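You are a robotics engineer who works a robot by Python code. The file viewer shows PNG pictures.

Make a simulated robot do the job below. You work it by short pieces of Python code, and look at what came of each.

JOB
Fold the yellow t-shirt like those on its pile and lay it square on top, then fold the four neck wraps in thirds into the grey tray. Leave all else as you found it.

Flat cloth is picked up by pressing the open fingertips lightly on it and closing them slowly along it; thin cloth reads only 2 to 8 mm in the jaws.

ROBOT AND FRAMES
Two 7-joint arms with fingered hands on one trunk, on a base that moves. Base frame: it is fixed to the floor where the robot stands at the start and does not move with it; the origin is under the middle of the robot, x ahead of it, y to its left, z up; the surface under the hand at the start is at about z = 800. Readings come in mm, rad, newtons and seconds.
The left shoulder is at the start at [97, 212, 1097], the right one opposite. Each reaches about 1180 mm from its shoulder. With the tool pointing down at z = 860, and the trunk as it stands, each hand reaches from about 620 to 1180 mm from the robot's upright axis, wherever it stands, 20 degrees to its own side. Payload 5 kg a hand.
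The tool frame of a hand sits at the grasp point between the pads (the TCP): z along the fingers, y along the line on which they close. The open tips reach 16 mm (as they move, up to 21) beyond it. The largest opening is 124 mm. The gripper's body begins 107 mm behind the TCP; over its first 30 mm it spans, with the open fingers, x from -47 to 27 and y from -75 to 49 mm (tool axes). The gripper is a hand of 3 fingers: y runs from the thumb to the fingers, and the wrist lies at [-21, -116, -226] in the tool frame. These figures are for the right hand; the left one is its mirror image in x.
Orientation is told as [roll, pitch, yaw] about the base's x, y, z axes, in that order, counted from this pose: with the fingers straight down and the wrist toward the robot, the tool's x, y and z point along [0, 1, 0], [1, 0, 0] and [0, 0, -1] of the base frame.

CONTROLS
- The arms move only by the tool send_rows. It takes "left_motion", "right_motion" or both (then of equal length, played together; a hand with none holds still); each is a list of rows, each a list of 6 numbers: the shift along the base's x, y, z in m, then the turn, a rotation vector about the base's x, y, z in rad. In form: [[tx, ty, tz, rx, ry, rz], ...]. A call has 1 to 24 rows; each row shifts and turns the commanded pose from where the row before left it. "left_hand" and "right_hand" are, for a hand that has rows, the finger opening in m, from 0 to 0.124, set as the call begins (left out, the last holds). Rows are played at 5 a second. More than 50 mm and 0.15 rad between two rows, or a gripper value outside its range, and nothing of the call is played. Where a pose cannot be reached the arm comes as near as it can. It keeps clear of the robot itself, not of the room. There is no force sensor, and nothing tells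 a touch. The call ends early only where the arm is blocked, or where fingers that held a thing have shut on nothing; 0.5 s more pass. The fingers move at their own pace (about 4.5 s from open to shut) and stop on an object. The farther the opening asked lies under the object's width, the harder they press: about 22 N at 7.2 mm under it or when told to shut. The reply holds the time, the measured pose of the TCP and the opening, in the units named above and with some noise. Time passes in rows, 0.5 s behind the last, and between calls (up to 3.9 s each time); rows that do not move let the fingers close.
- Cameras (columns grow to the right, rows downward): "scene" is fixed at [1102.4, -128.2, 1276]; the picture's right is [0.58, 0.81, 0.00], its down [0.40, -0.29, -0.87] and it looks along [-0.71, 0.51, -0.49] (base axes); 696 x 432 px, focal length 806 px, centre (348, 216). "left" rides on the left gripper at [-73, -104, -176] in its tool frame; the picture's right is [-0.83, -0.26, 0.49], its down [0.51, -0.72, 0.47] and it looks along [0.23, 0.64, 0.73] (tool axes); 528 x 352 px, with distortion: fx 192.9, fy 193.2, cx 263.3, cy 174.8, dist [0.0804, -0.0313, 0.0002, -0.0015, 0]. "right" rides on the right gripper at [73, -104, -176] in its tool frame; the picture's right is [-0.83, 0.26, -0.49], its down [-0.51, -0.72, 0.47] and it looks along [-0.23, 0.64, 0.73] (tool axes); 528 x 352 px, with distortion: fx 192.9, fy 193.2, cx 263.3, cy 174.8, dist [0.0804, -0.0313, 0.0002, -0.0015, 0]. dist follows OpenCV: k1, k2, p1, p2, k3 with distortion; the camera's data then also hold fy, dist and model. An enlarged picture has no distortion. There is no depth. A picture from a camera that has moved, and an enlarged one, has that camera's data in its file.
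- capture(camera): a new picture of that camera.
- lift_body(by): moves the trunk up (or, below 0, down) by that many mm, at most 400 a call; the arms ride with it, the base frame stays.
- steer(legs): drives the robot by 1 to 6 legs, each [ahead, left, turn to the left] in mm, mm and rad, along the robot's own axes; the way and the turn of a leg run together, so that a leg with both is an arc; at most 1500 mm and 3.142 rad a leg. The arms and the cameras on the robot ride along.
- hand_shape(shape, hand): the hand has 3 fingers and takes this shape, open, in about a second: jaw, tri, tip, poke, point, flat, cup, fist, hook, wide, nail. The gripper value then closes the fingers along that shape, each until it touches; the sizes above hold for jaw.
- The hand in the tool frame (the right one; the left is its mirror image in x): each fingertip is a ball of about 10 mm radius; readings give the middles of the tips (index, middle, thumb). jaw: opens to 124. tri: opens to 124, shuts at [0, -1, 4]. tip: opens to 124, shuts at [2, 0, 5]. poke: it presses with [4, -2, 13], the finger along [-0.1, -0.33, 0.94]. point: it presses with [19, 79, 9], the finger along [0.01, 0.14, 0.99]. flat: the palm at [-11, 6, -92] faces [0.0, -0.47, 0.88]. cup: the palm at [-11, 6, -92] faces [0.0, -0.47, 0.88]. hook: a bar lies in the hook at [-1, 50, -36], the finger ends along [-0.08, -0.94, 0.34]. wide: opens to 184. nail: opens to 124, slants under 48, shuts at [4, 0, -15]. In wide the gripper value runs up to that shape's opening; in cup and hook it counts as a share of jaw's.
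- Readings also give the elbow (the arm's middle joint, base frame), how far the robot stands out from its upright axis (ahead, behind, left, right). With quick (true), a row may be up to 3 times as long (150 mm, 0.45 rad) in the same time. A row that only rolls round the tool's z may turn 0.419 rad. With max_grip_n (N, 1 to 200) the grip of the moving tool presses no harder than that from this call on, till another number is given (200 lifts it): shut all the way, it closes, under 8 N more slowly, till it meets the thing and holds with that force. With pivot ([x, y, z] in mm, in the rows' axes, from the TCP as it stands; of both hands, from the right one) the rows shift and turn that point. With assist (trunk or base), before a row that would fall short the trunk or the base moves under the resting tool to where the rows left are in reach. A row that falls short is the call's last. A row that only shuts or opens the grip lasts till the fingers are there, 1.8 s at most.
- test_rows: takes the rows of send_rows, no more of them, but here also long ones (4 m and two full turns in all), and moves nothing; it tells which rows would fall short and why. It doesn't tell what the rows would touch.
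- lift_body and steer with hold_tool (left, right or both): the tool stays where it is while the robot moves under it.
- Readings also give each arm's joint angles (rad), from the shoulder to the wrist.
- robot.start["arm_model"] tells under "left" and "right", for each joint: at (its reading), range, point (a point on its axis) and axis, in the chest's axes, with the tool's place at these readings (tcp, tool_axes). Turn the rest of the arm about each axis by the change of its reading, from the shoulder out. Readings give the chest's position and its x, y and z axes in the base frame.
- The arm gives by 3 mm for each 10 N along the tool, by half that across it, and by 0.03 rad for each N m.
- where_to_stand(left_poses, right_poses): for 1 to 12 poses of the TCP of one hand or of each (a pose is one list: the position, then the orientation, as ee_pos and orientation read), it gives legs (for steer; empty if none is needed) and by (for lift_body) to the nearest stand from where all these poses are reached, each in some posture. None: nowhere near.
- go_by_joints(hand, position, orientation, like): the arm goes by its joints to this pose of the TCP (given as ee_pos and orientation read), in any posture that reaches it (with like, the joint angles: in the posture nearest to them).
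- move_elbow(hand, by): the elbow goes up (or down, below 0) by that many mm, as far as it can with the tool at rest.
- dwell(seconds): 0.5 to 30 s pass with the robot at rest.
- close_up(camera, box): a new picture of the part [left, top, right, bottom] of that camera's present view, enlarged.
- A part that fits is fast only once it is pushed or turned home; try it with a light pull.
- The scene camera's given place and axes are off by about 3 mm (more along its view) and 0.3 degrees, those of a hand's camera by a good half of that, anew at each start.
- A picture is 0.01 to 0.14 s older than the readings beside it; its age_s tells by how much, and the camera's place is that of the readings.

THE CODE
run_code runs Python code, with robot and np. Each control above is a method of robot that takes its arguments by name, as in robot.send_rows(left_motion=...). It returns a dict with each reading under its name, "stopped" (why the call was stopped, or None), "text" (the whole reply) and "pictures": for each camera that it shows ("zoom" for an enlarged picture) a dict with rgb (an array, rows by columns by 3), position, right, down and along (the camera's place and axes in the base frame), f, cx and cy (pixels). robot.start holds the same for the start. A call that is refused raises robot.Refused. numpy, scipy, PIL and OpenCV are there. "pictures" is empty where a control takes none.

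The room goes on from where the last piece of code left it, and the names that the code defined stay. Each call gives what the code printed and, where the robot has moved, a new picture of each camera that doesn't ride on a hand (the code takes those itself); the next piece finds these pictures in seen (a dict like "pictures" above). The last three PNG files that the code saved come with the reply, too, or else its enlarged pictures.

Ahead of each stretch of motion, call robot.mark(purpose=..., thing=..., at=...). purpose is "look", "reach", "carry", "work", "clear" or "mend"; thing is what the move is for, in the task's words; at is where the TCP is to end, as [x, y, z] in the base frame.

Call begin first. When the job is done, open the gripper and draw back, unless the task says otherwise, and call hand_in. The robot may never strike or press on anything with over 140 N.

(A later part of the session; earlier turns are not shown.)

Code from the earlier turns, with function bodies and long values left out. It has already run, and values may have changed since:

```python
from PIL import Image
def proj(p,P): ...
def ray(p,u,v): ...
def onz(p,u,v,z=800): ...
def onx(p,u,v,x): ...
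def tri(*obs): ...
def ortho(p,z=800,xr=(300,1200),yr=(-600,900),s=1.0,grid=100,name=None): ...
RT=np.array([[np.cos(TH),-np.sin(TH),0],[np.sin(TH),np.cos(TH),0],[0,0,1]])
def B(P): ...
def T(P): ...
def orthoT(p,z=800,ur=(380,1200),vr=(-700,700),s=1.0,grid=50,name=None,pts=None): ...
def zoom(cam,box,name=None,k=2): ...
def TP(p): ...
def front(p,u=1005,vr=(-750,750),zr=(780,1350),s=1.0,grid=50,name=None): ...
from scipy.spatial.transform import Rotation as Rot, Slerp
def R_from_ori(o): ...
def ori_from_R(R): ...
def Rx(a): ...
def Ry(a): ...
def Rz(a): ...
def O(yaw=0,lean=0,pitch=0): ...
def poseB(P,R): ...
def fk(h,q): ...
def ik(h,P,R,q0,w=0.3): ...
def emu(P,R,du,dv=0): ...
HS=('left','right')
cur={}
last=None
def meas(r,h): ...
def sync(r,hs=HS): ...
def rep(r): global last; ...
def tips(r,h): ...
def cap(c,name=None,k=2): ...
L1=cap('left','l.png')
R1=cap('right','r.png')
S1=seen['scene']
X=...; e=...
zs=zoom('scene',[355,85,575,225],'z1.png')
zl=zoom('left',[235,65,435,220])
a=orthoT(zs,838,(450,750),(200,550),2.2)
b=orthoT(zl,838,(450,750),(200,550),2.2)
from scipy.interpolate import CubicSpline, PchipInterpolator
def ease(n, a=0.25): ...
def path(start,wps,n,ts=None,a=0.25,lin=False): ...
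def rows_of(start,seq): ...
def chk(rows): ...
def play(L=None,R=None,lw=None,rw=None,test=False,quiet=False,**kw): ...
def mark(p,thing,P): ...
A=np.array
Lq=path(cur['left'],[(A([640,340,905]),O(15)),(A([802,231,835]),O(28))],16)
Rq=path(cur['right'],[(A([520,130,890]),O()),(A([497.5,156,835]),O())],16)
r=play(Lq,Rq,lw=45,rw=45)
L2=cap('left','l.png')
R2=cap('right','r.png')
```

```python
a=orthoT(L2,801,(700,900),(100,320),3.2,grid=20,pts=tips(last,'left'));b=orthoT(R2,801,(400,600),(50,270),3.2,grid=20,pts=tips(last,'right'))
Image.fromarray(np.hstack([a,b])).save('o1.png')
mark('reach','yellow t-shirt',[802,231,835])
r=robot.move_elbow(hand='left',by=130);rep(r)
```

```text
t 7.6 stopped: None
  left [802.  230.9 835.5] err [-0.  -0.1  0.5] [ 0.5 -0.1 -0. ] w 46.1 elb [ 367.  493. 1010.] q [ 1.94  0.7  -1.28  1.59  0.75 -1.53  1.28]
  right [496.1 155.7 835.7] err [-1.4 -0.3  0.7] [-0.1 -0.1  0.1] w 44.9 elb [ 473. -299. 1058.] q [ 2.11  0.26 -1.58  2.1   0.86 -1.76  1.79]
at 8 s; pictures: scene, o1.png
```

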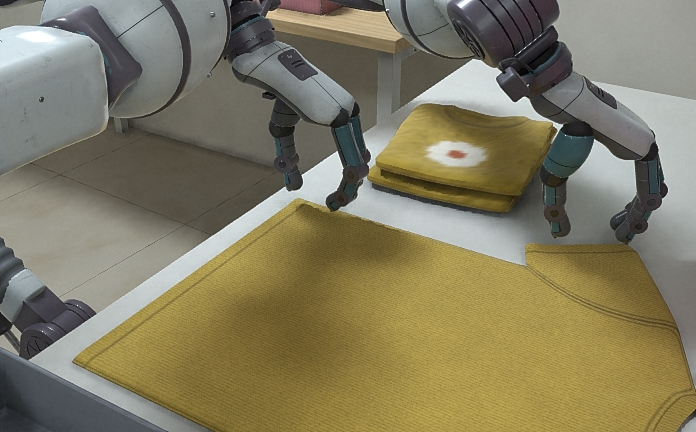

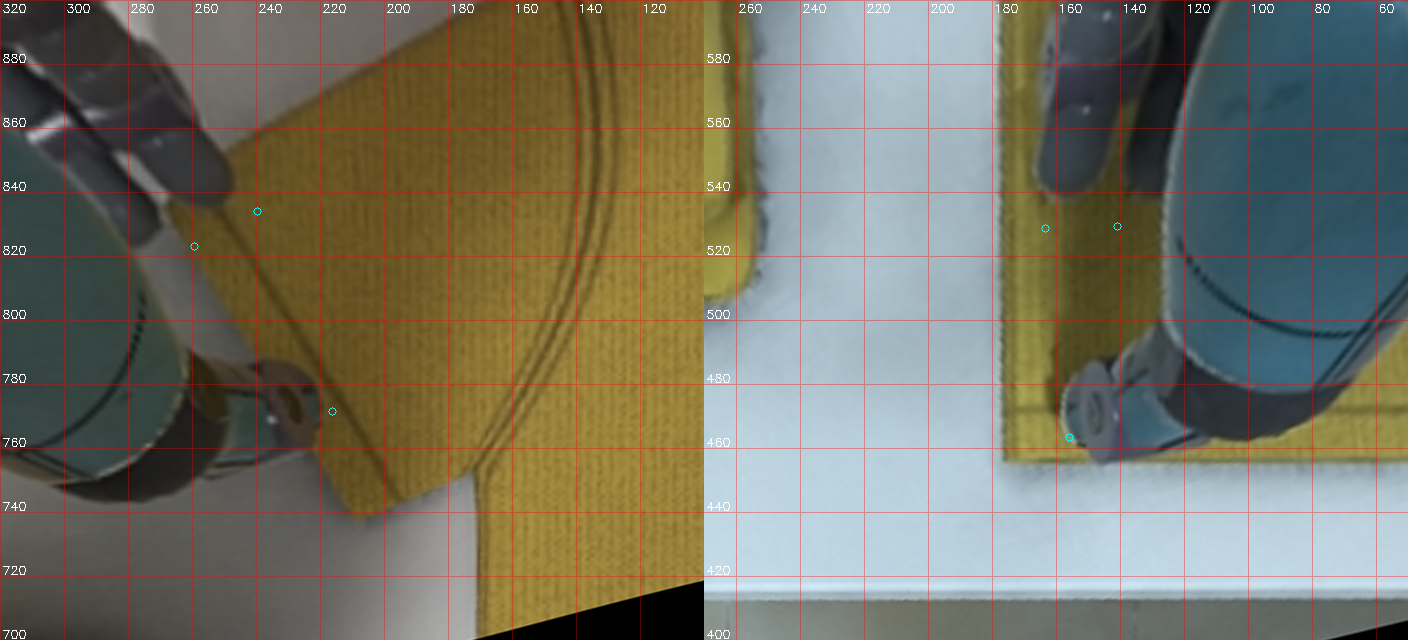

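```python
mark('reach','yellow t-shirt',[804,228,814])
Lq=path(cur['left'],[(A([804,228,814]),O(28))],4)
Rq=path(cur['right'],[(A([502,159,814]),O())],4)
r=play(Lq,Rq)
for h in HS: print(h,r[h+'_fingertips'],np.round(tips(r,h),1))
z=zoom('scene',[500,170,680,280],'z1.png');z=zoom('scene',[240,140,400,240],'z2.png')
```

```text
t 8.8 stopped: None
  left [803.6 228.1 815.4] err [-0.4  0.1  1.4] [ 0.4 -0.1 -0. ] w 46.1 elb [366. 490. 999.] q [ 1.91  0.7  -1.27  1.58  0.73 -1.51  1.29]
  right [501.4 158.8 814.6] err [-0.6 -0.2  0.6] [-0.1 -0.1  0.1] w 44.9 elb [ 472. -297. 1044.] q [ 2.08  0.25 -1.6   2.08  0.82 -1.74  1.79]
left [[-7.7, 32.6, 5.2], [15.0, 32.0, 5.1], [0.5, -33.6, 3.2]] [[836.  236.7 810.3]
 [824.8 256.4 810.5]
 [773.7 212.8 812.1]]
right [[7.4, 32.5, 5.0], [-14.8, 31.7, 4.6], [-0.1, -33.0, 4.4]] [[533.9 166.2 809.7]
 [533.1 144.  810.1]
 [468.4 158.6 810.1]]
at 9 s; pictures: scene, z1.png, z2.png
```

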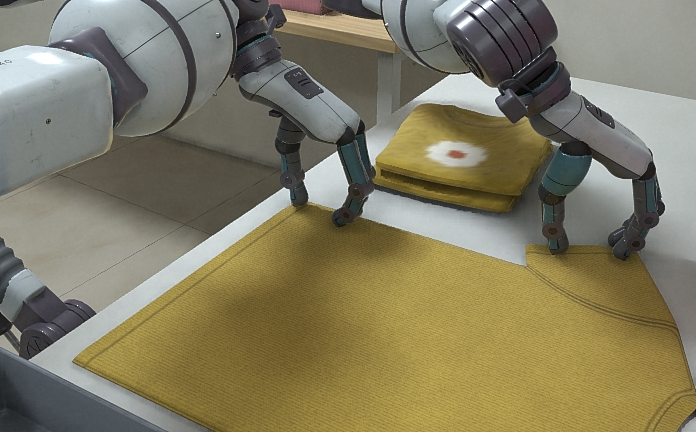

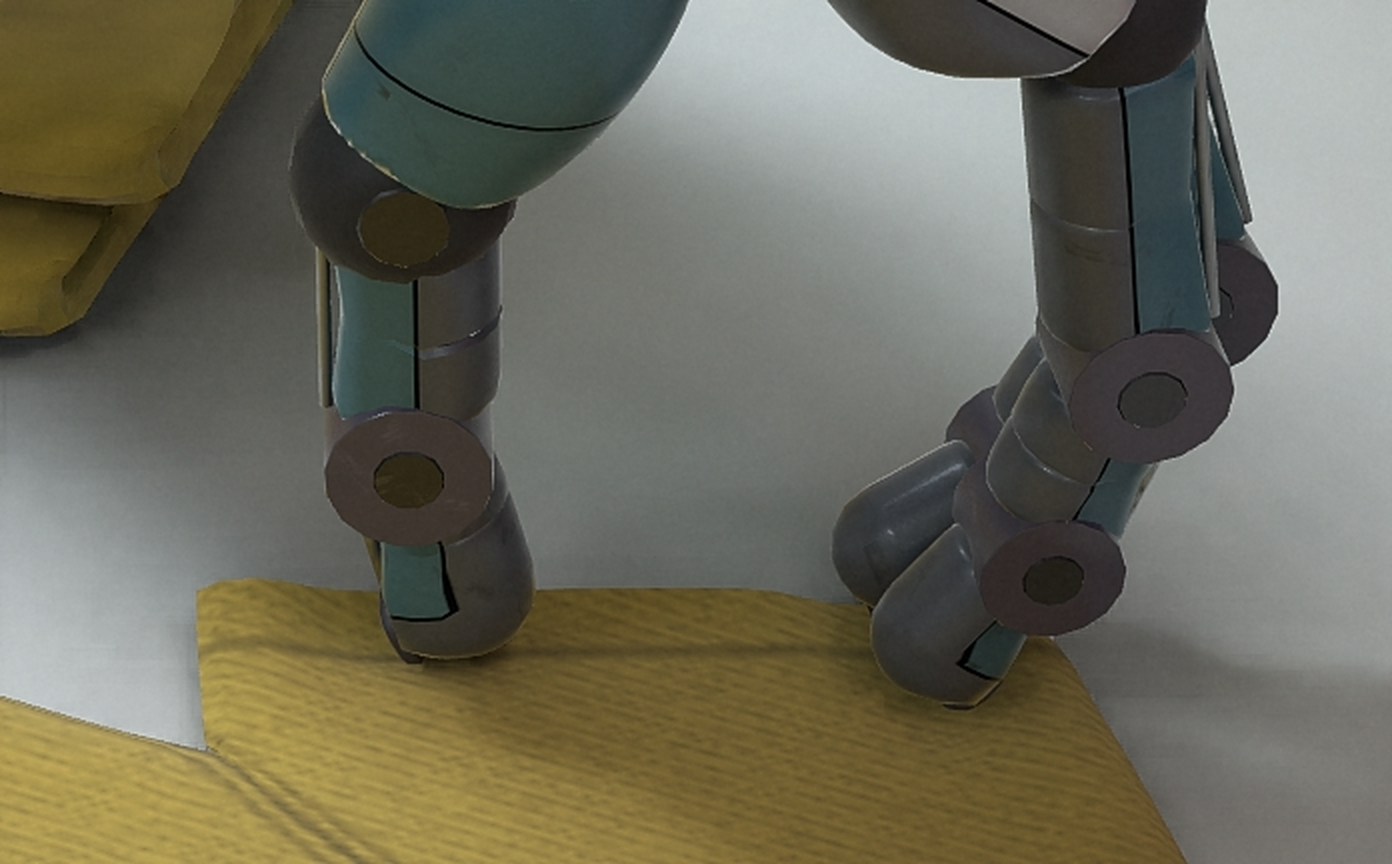

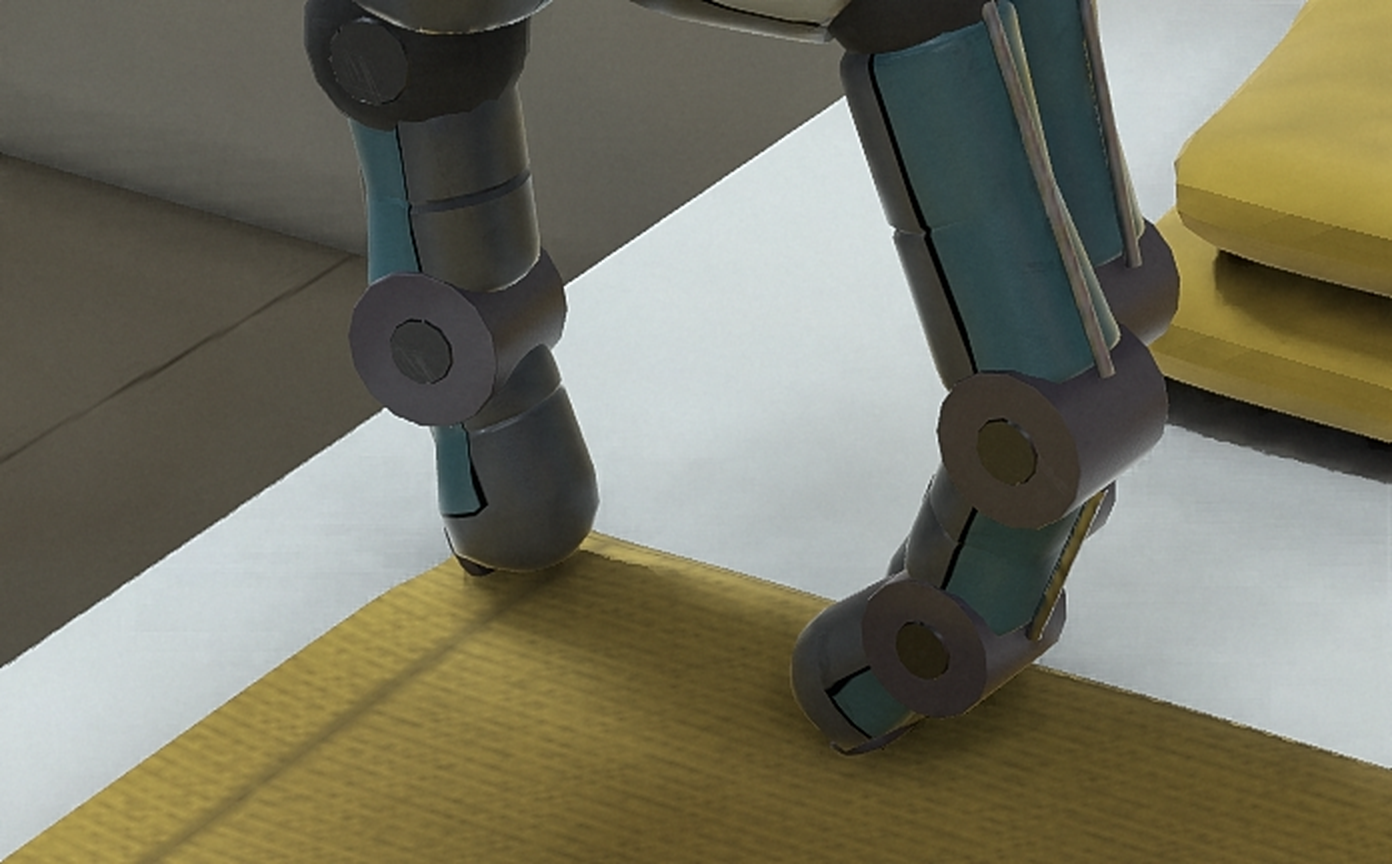

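```python
mark('work','yellow t-shirt',[786,218,812.5])
def pinch_seq(h,shift,dz=-1.5,n=10):
    P,R=cur[h];d=R[:,1].copy();d[2]=0;d/=np.linalg.norm(d)
    out=[]
    for i in range(1,n+1):
        out.append((P+d*shift*min(1,i/(n-2))+A([0,0,dz])*min(1,i/1.0),R))
    return out
r=play(pinch_seq('left',-21,-1.5),pinch_seq('right',21,-2),lw=0,rw=0)
for h in HS: print(h,r[h+'_fingertips'],np.round(tips(r,h),1))
print(r['text'][:200])
z=zoom('scene',[480,170,680,294],'z1.png');z=zoom('scene',[240,140,400,240],'z2.png')
```

```text
t 11.3 stopped: None
  left [784.7 218.6 815.7] err [-0.8  0.4  3.2] [ 0.2 -0.2 -0. ] w 0.0 elb [362. 496. 998.] q [ 1.91  0.71 -1.28  1.64  0.73 -1.54  1.33]
  right [521.2 159.3 814.3] err [-1.8  0.3  2.3] [-0.1 -0.   0.2] w 0.0 elb [ 472. -301. 1048.] q [ 2.09  0.26 -1.61  2.04  0.83 -1.7   1.76]
left [[-8.8, 5.8, 6.2], [15.6, 3.6, 4.9], [0.9, -13.7, 4.2]] [[794.  213.6 809.5]
 [780.6 234.1 810.8]
 [772.2 213.  811.4]]
right [[9.4, 6.4, 5.1], [-15.2, 4.5, 4.6], [-0.1, -12.3, 4.3]] [[527.6 168.7 809.2]
 [525.7 144.1 809.7]
 [508.9 159.2 810. ]]
clock: 11.3
left_ee_pos: [636.9, 507.8, 815.7]
left_orientation: [0.002, -0.005, 0.89]
left_width: 0.0
left_shape: jaw
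left_fingertips: [[-8.8, 5.8, 6.2], [15.6, 3.6, 4.9], [0.9, -13.7, 4.2]]
left_joi
at 12 s; pictures: scene, z1.png, z2.png
```

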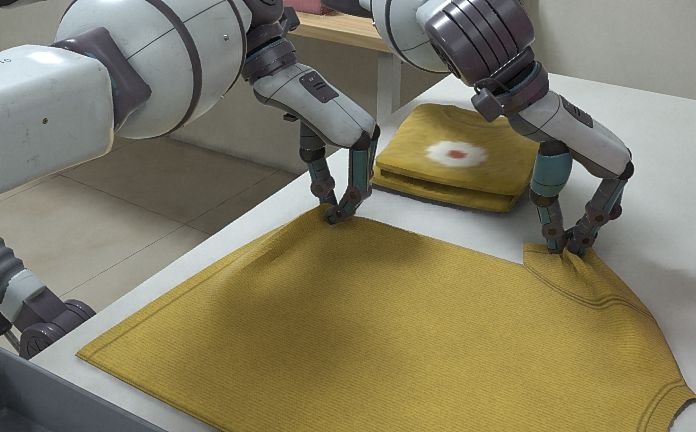

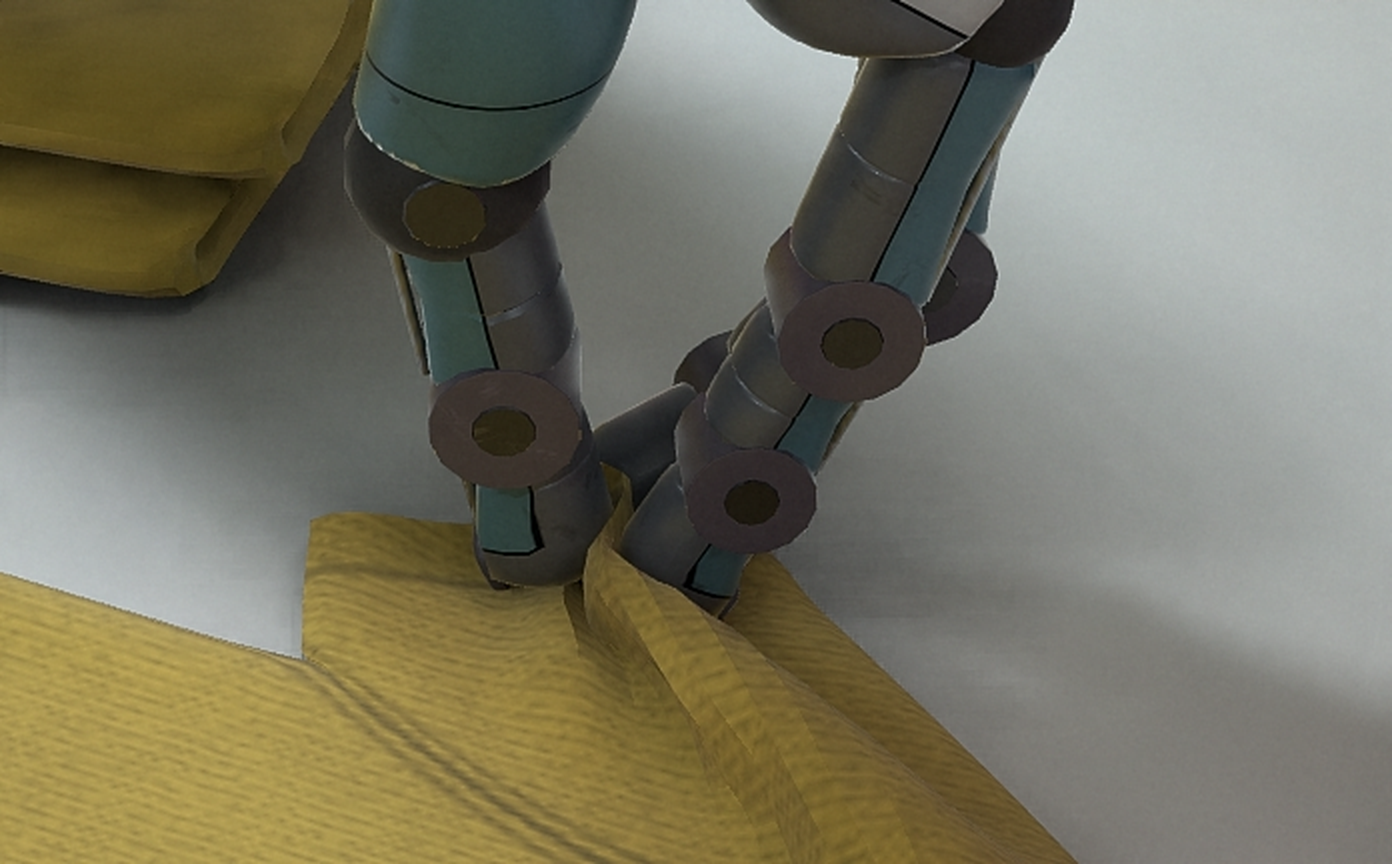

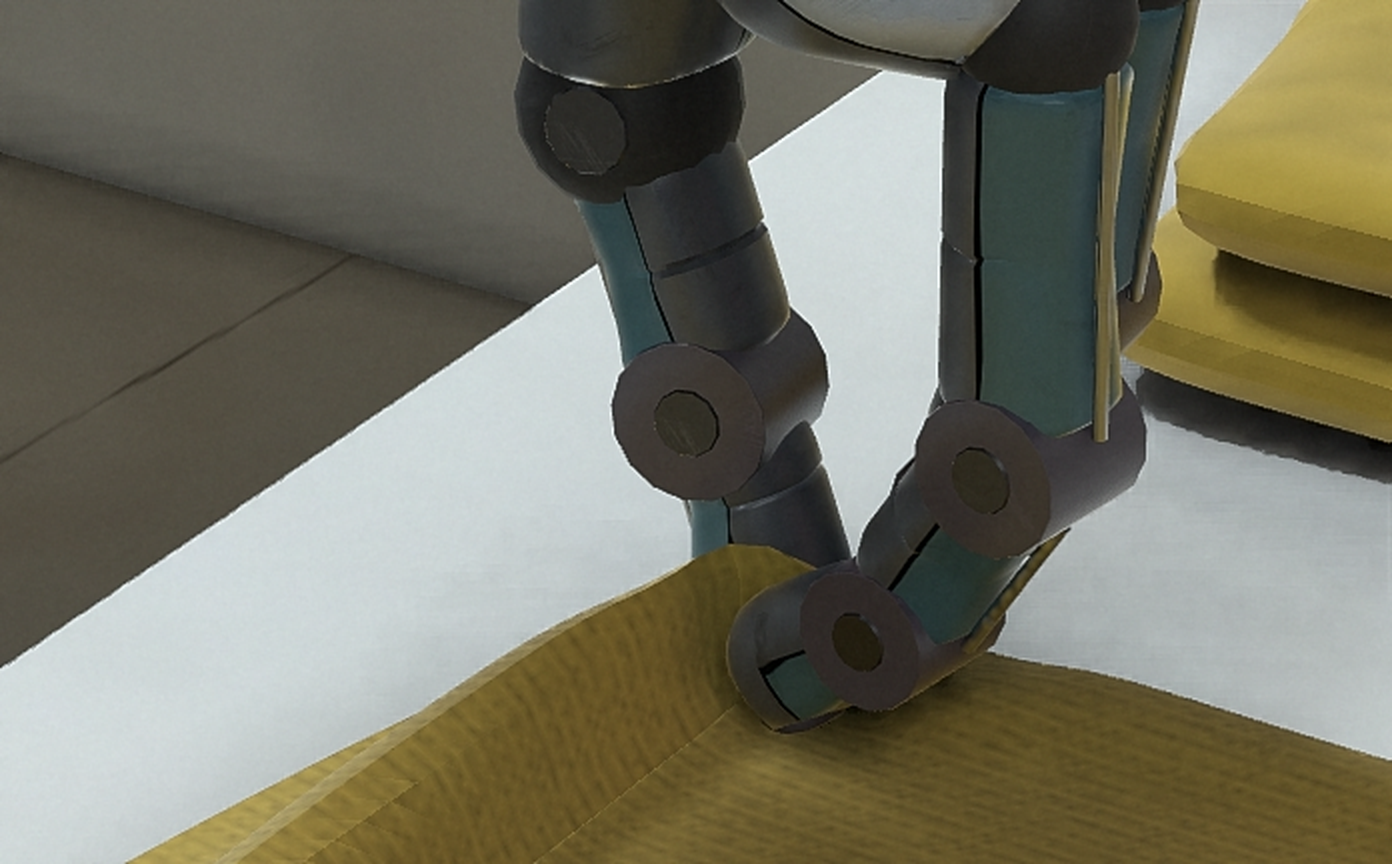

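```python
orthoT(seen['scene'],801,(400,1000),(-250,350),1.6,name='o1.png')
def arc(P0,P1,h,yaw0,yaw1,lean1,n,t0=0,t1=1,lean0=0,pitch0=0,pitch1=0):
    out=[]
    for s in t0+(t1-t0)*ease(n):
        c=(1-np.cos(np.pi*s))/2;c=0.6*c+0.4*s
        P=P0+(P1-P0)*c;P=P+A([0,0,h*np.sin(np.pi*s)])
        out.append((P,O(yaw0+(yaw1-yaw0)*s,lean0+(lean1-lean0)*s,pitch0+(pitch1-pitch0)*s)))
    return out
PL0=cur['left'][0].copy();PR0=cur['right'][0].copy()
PL1=A([784,-45,828]);PR1=A([522,15,831])
t=play(arc(PL0,PL1,100,28,-28,-50,20),arc(PR0,PR1,52,0,0,-55,20),test=True)
```

```text
{'left': (np.float64(22.5), np.float64(0.08)), 'right': (np.float64(12.5), np.float64(0.059))}
every row is in reach
left fingertips at the last pose, as now bent (base frame): [[741.0, 265.0, 819.0], [743.0, 279.0, 835.0], [725.0, 268.0, 831.0]]
right fingertips at the last pose, as now bent (base frame): [[477.0, 229.0, 836.0], [479.0, 214.0, 815.0], [463.0, 216.0, 829.0]]
at 12 s; pictures: scene, o1.png
```

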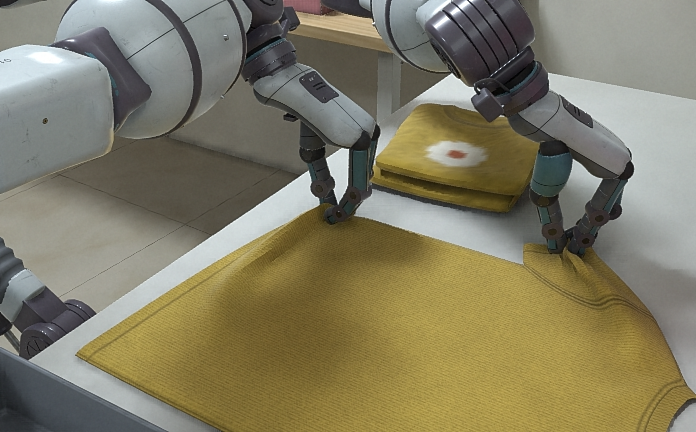

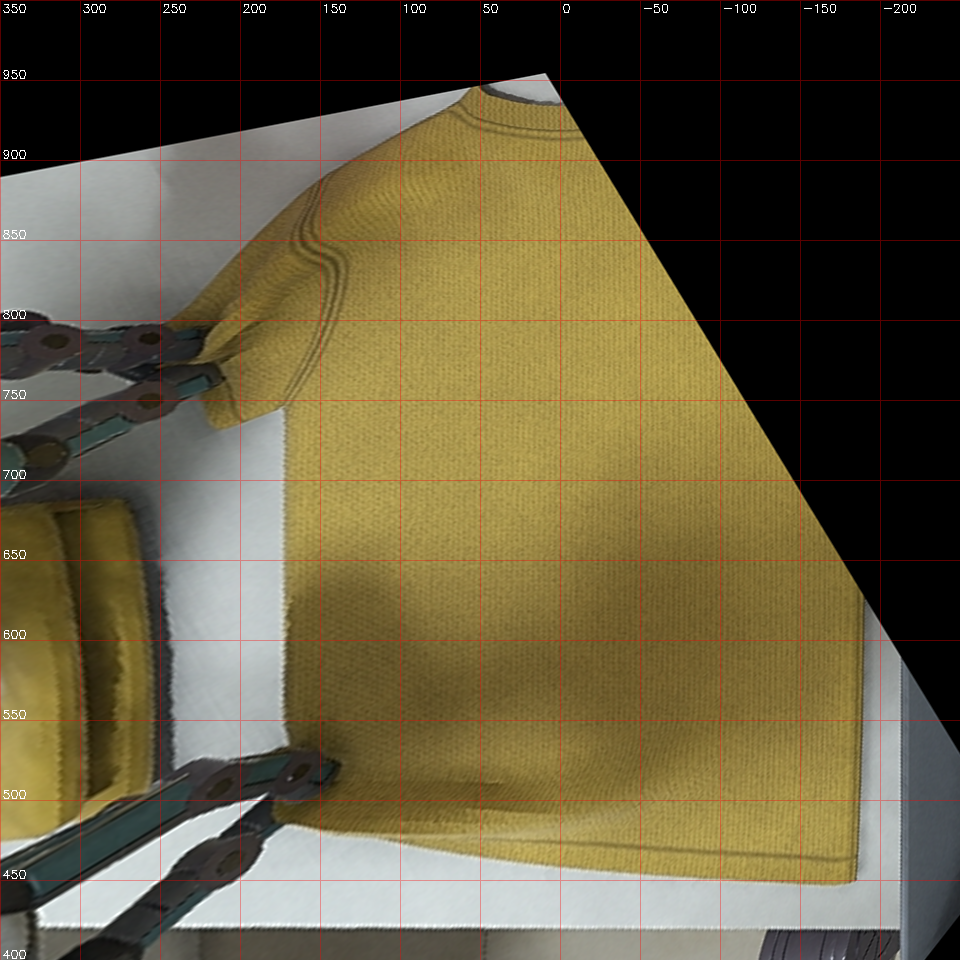

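```python
mark('work','yellow t-shirt',PL1)
r=play(arc(PL0,PL1,100,28,-28,-50,12,0,0.55),arc(PR0,PR1,52,0,0,-55,12,0,0.55))
z=zoom('scene',[230,60,696,350],'z1.png')
L3=cap('left','l.png');R3=cap('right','r.png')
```

```text
t 14.8 stopped: None
  left [784.3  69.9 920.4] err [-0.4  1.   0.3] [-0.  -0.1  0.1] w 0.0 elb [ 444.  369. 1083.] q [ 2.15  0.41 -1.44  1.55  0.76 -1.7   0.81]
  right [520.9  77.8 874.8] err [-1.5  0.5  0.7] [-0.1 -0.1 -0.1] w 0.0 elb [ 385. -494. 1006.] q [ 1.94  0.7  -1.4   2.31  0.73 -1.28  1.85]
at 16 s; pictures: scene, z1.png, l.png, r.png
```

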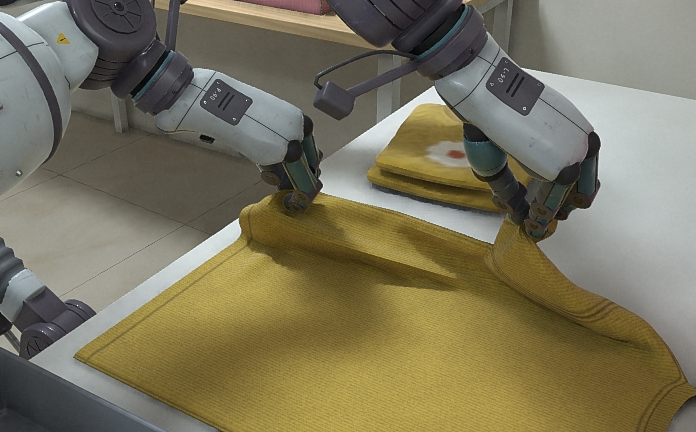

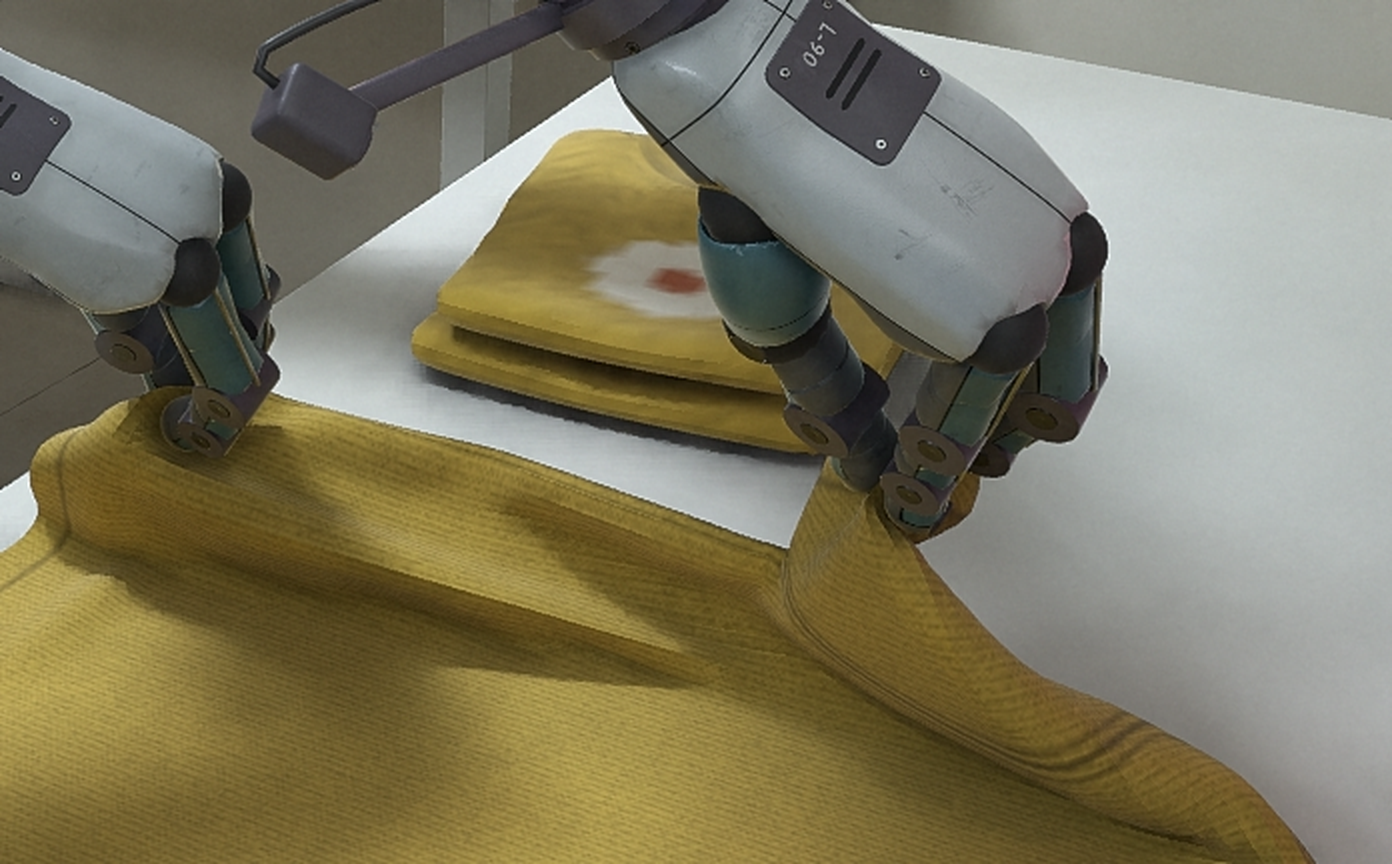

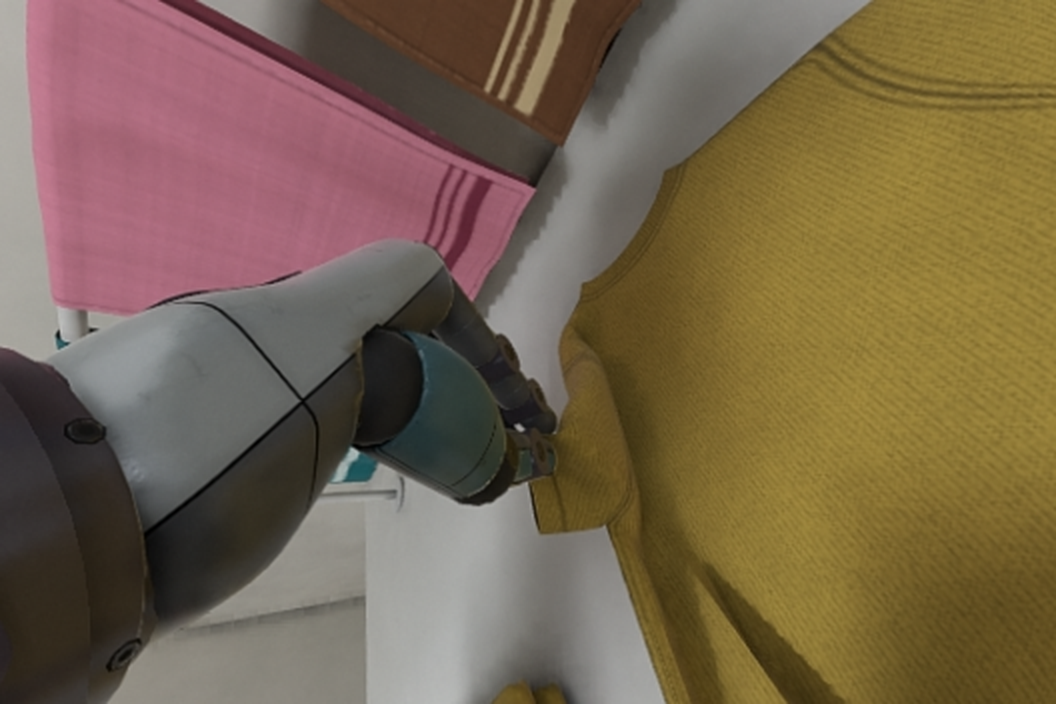

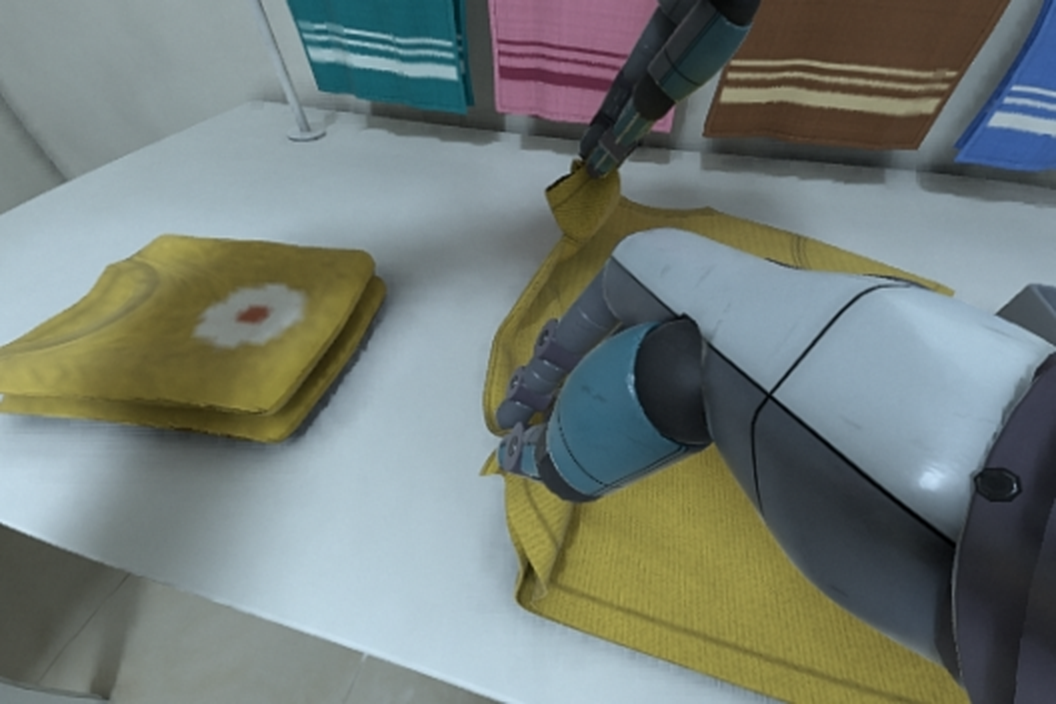

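```python
Lq=path(cur['left'],[(A([793,25,912]),O(-12,-42))],10)
Rq=path(cur['right'],[(A([508,58,880]),O(0,-75))],10)
t=play(Lq,Rq,test=True)
if 'every row' in t['text']:
    r=play(Lq,Rq)
    z=zoom('scene',[200,100,696,410],'z1.png')
    R3=cap('right','r.png')
```

```text
{'left': (np.float64(5.5), np.float64(0.037)), 'right': (np.float64(3.0), np.float64(0.095))}
every row is in reach
left fingertips at the last pose, as now bent (base frame): [[723.0, 331.0, 902.0], [718.0, 347.0, 918.0], [705.0, 333.0, 911.0]]
right fingertips at the last pose, as now bent (base frame): [[448.0, 261.0, 888.0], [446.0, 253.0, 864.0], [433.0, 251.0, 880.0]]
t 18.2 stopped: None
  left [792.9  26.3 911.7] err [-0.1  1.3 -0.3] [ 0.  -0.1 -0.1] w 0.0 elb [ 466.  294. 1099.] q [ 2.19  0.25 -1.55  1.4   0.75 -1.74  0.6 ]
  right [507.1  58.2 880.1] err [-0.9  0.2  0.1] [-0.3 -0.   0.1] w 0.0 elb [ 235. -578.  879.] q [ 1.38  0.92 -1.13  2.33  0.24 -0.5   2.24]
at 19 s; pictures: scene, z1.png, r.png
```

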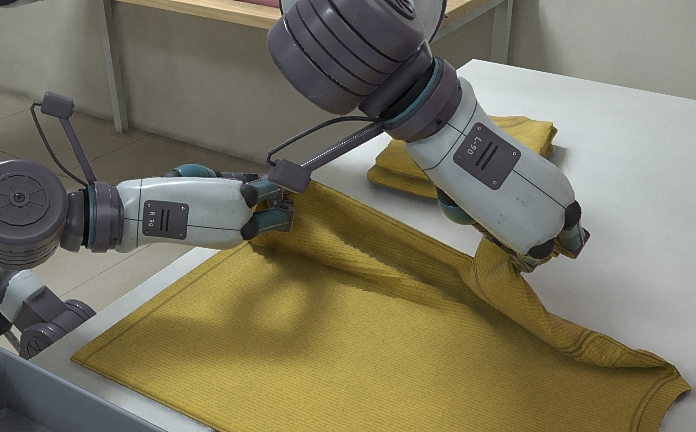

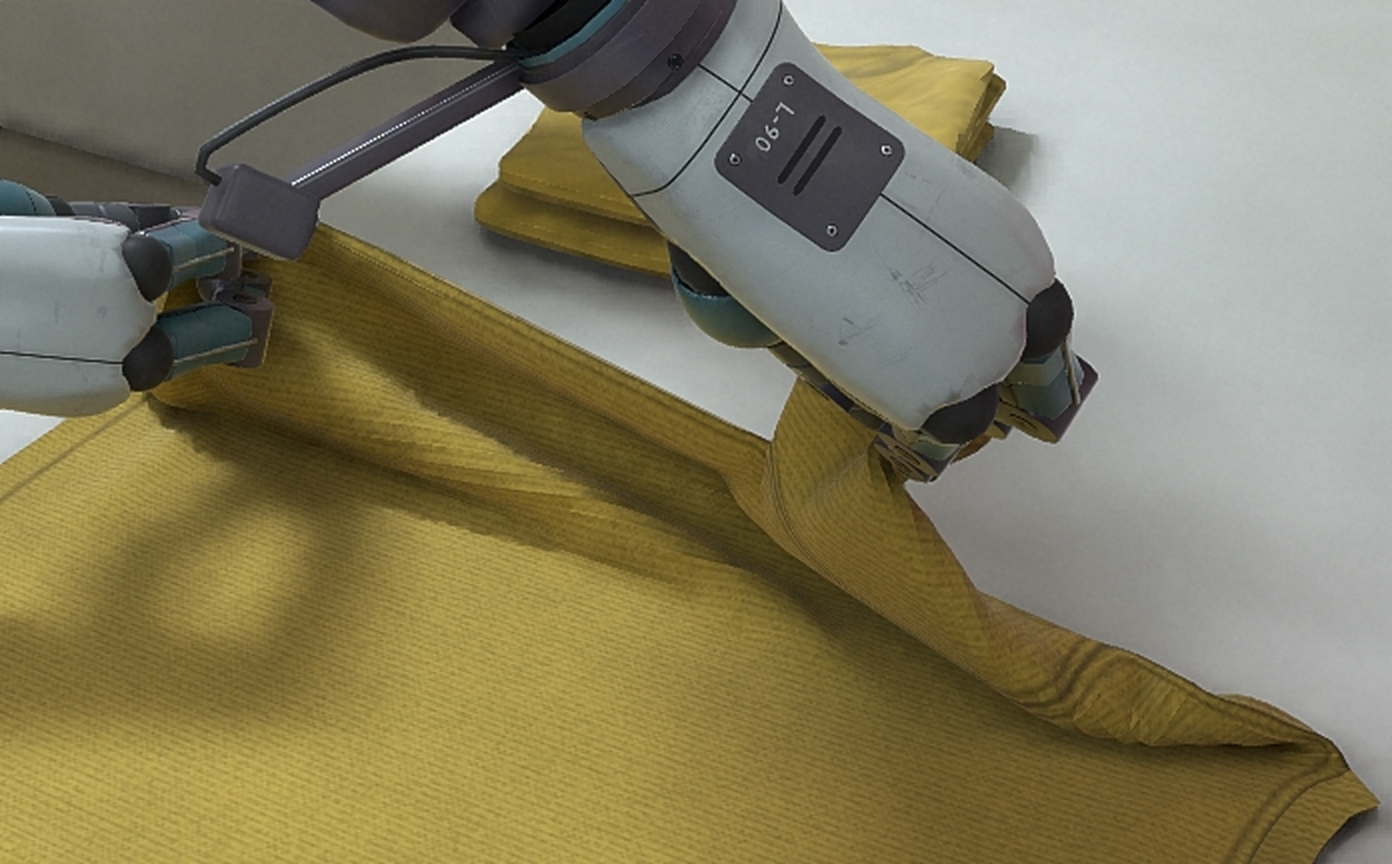

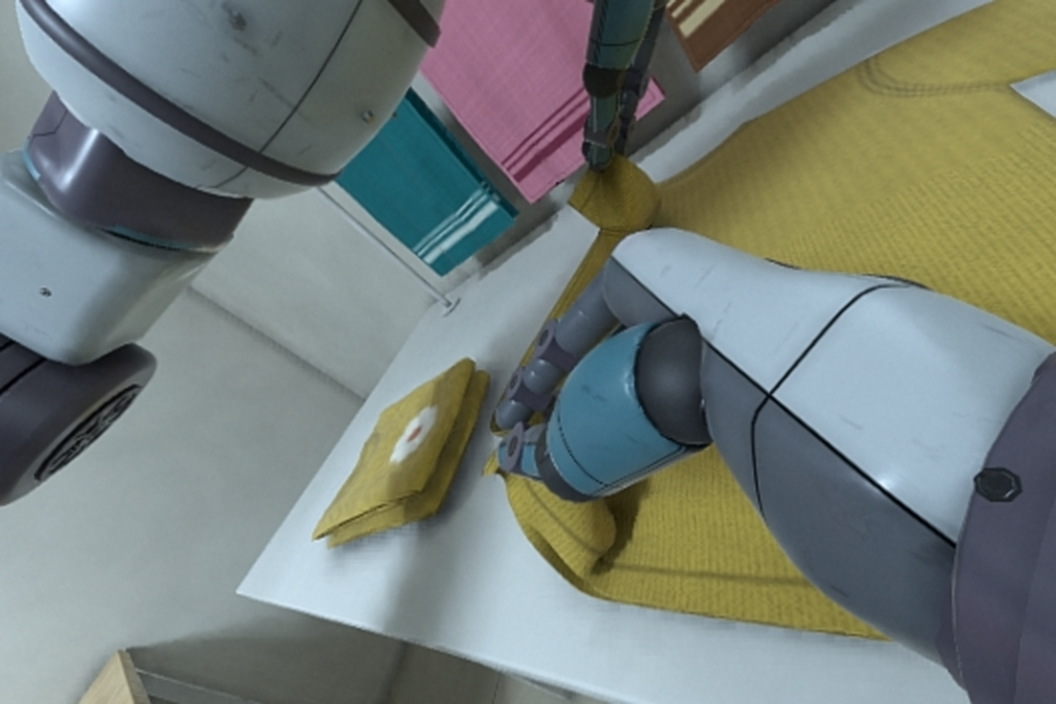

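```python
Lq=path(cur['left'],[(A([797,-20,885]),O(-20,-48)),(A([800,-52,845]),O(-24,-52))],12)
Rq=path(cur['right'],[(A([505,36,872]),Rz(-4)@O(0,-78)),(A([503,18,858]),Rz(-8)@O(0,-80))],12)
t=play(Lq,Rq,test=True)
if 'every row' in t['text']:
    r=play(Lq,Rq)
    z=zoom('scene',[200,120,696,428],'z1.png')
    R3=cap('right','r.png');L3=cap('left','l.png')
```

```text
{'left': (np.float64(10.7), np.float64(0.035)), 'right': (np.float64(4.8), np.float64(0.017))}
every row is in reach
left fingertips at the last pose, as now bent (base frame): [[757.0, 263.0, 834.0], [758.0, 278.0, 852.0], [742.0, 266.0, 847.0]]
right fingertips at the last pose, as now bent (base frame): [[460.0, 221.0, 867.0], [457.0, 215.0, 843.0], [444.0, 214.0, 859.0]]
t 21.7 stopped: None
  left [799.3 -51.2 845.5] err [-0.7  0.8  0.5] [-0.1 -0.1 -0.3] w 0.0 elb [ 473.  190. 1075.] q [ 2.15  0.03 -1.65  1.15  0.77 -1.69  0.39]
  right [501.8  18.  858.4] err [-1.2 -0.   0.4] [0.1 0.2 0. ] w 0.0 elb [ 160. -585.  831.] q [ 1.07  0.94 -0.93  2.36 -0.03 -0.49  2.41]
at 22 s; pictures: scene, z1.png, r.png, l.png
```

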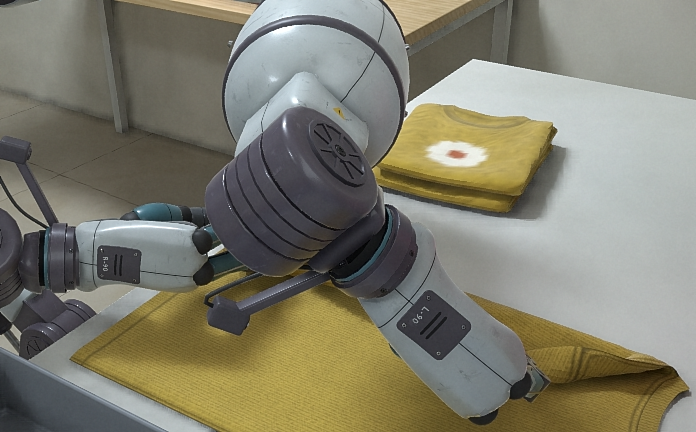

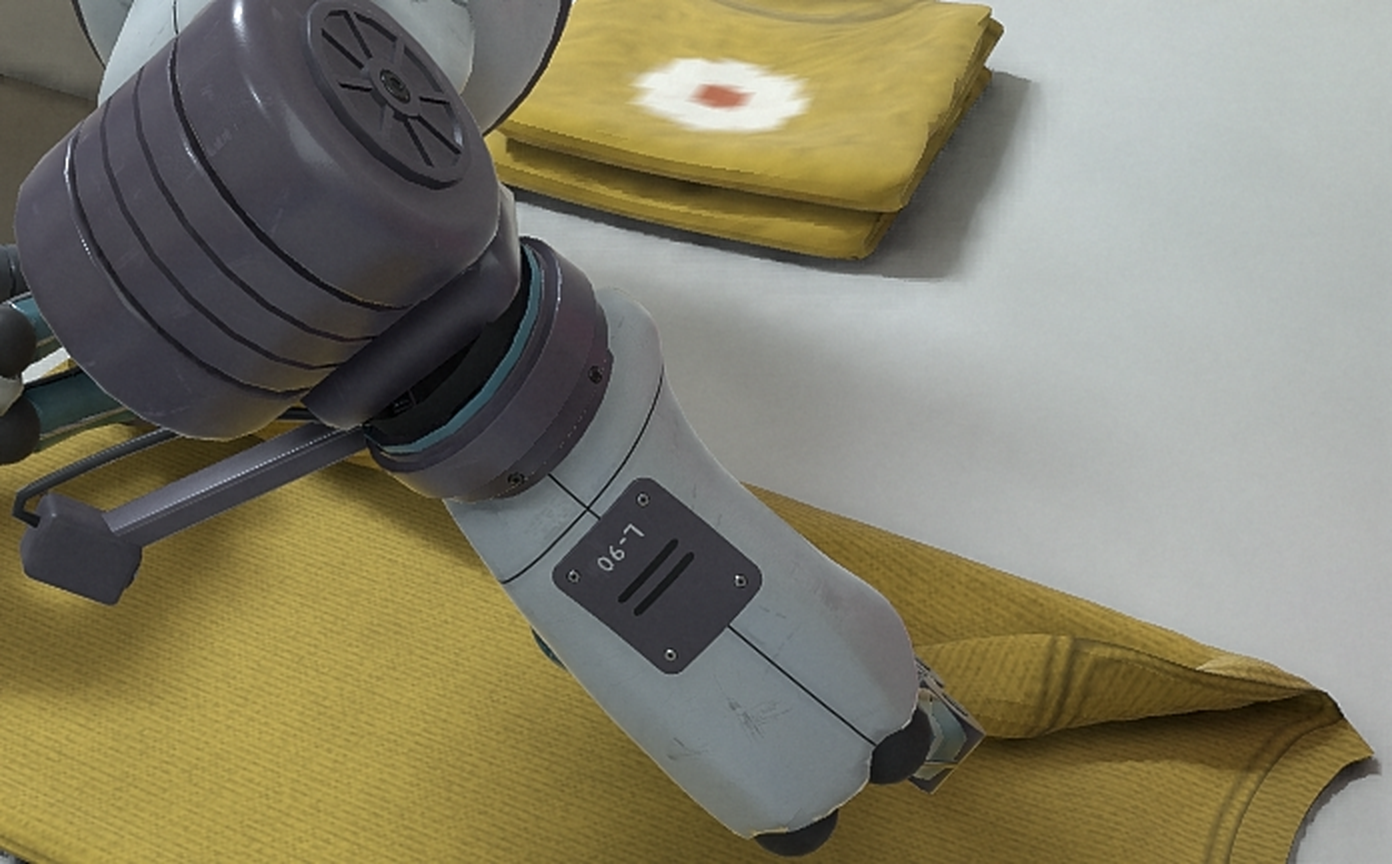

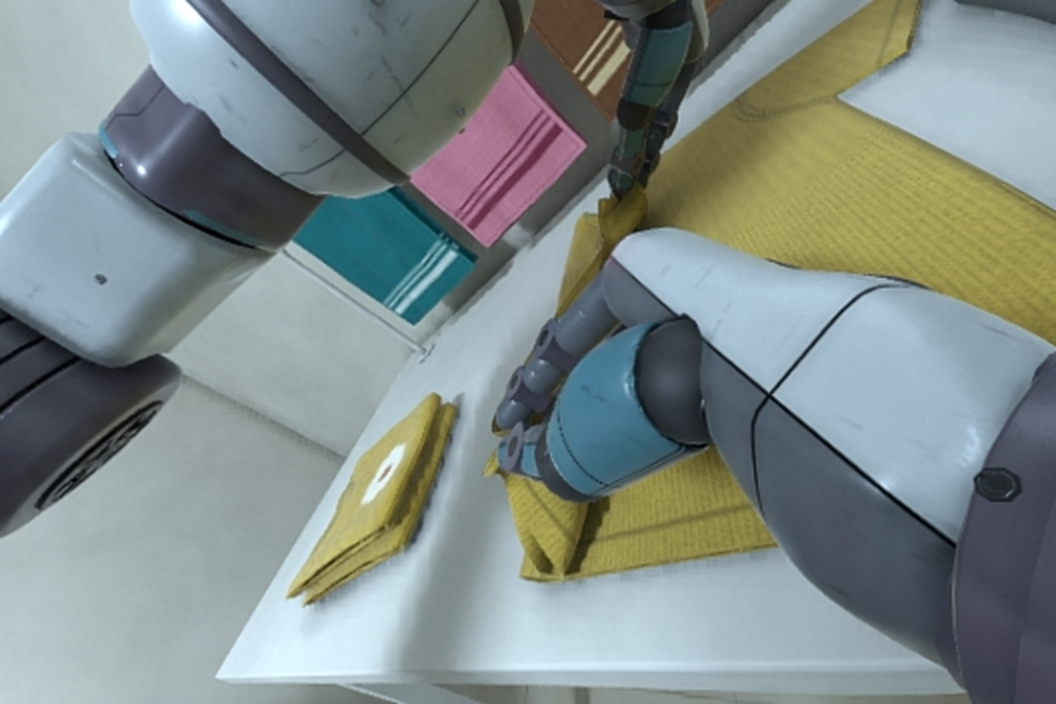

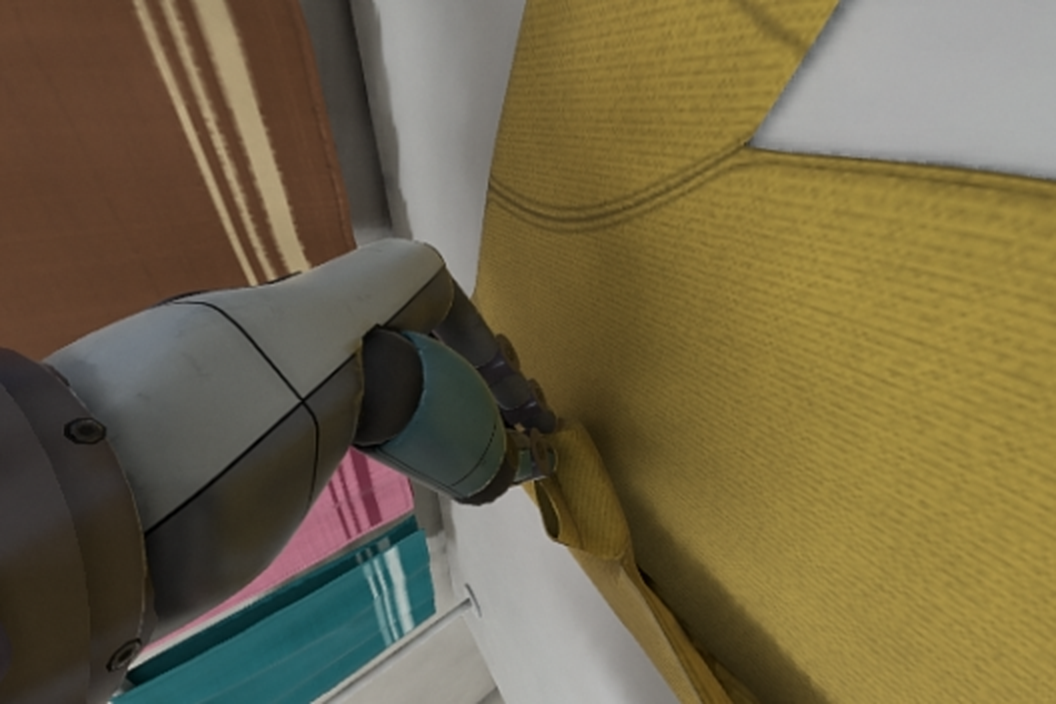

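```python
print('hem fold',T(onz(R3,522/2,577/2,805)))
S3=seen['scene']
for uv in [(467,289),(560,320),(640,353),(677,368),(688,391),(70,361)]: print(uv,np.round(T(onz(S3,*uv,808))),np.round(T(onz(S3,*uv,801))))
zr=zoom('right',[210,70,400,310],'z1.png')
zl=zoom('left',[230,180,400,352],'z2.png')
a=orthoT(S3,803,(400,1000),(-300,200),1.3);b=orthoT(R3,803,(400,1000),(-300,200),1.3)
Image.fromarray(np.hstack([a,b])).save('o1.png')
```

```text
hem fold [454.92527915  71.12348944 805.        ]
(467, 289) [717.  89. 808.] [714.  99. 801.]
(560, 320) [815.  88. 808.] [812.  97. 801.]
(640, 353) [892.  78. 808.] [891.  87. 801.]
(677, 368) [925.  74. 808.] [925.  83. 801.]
(688, 391) [940.  48. 808.] [939.  57. 801.]
(70, 361) [ 461. -198.  808.] [ 453. -193.  801.]
at 22 s; pictures: z1.png, z2.png, o1.png
```

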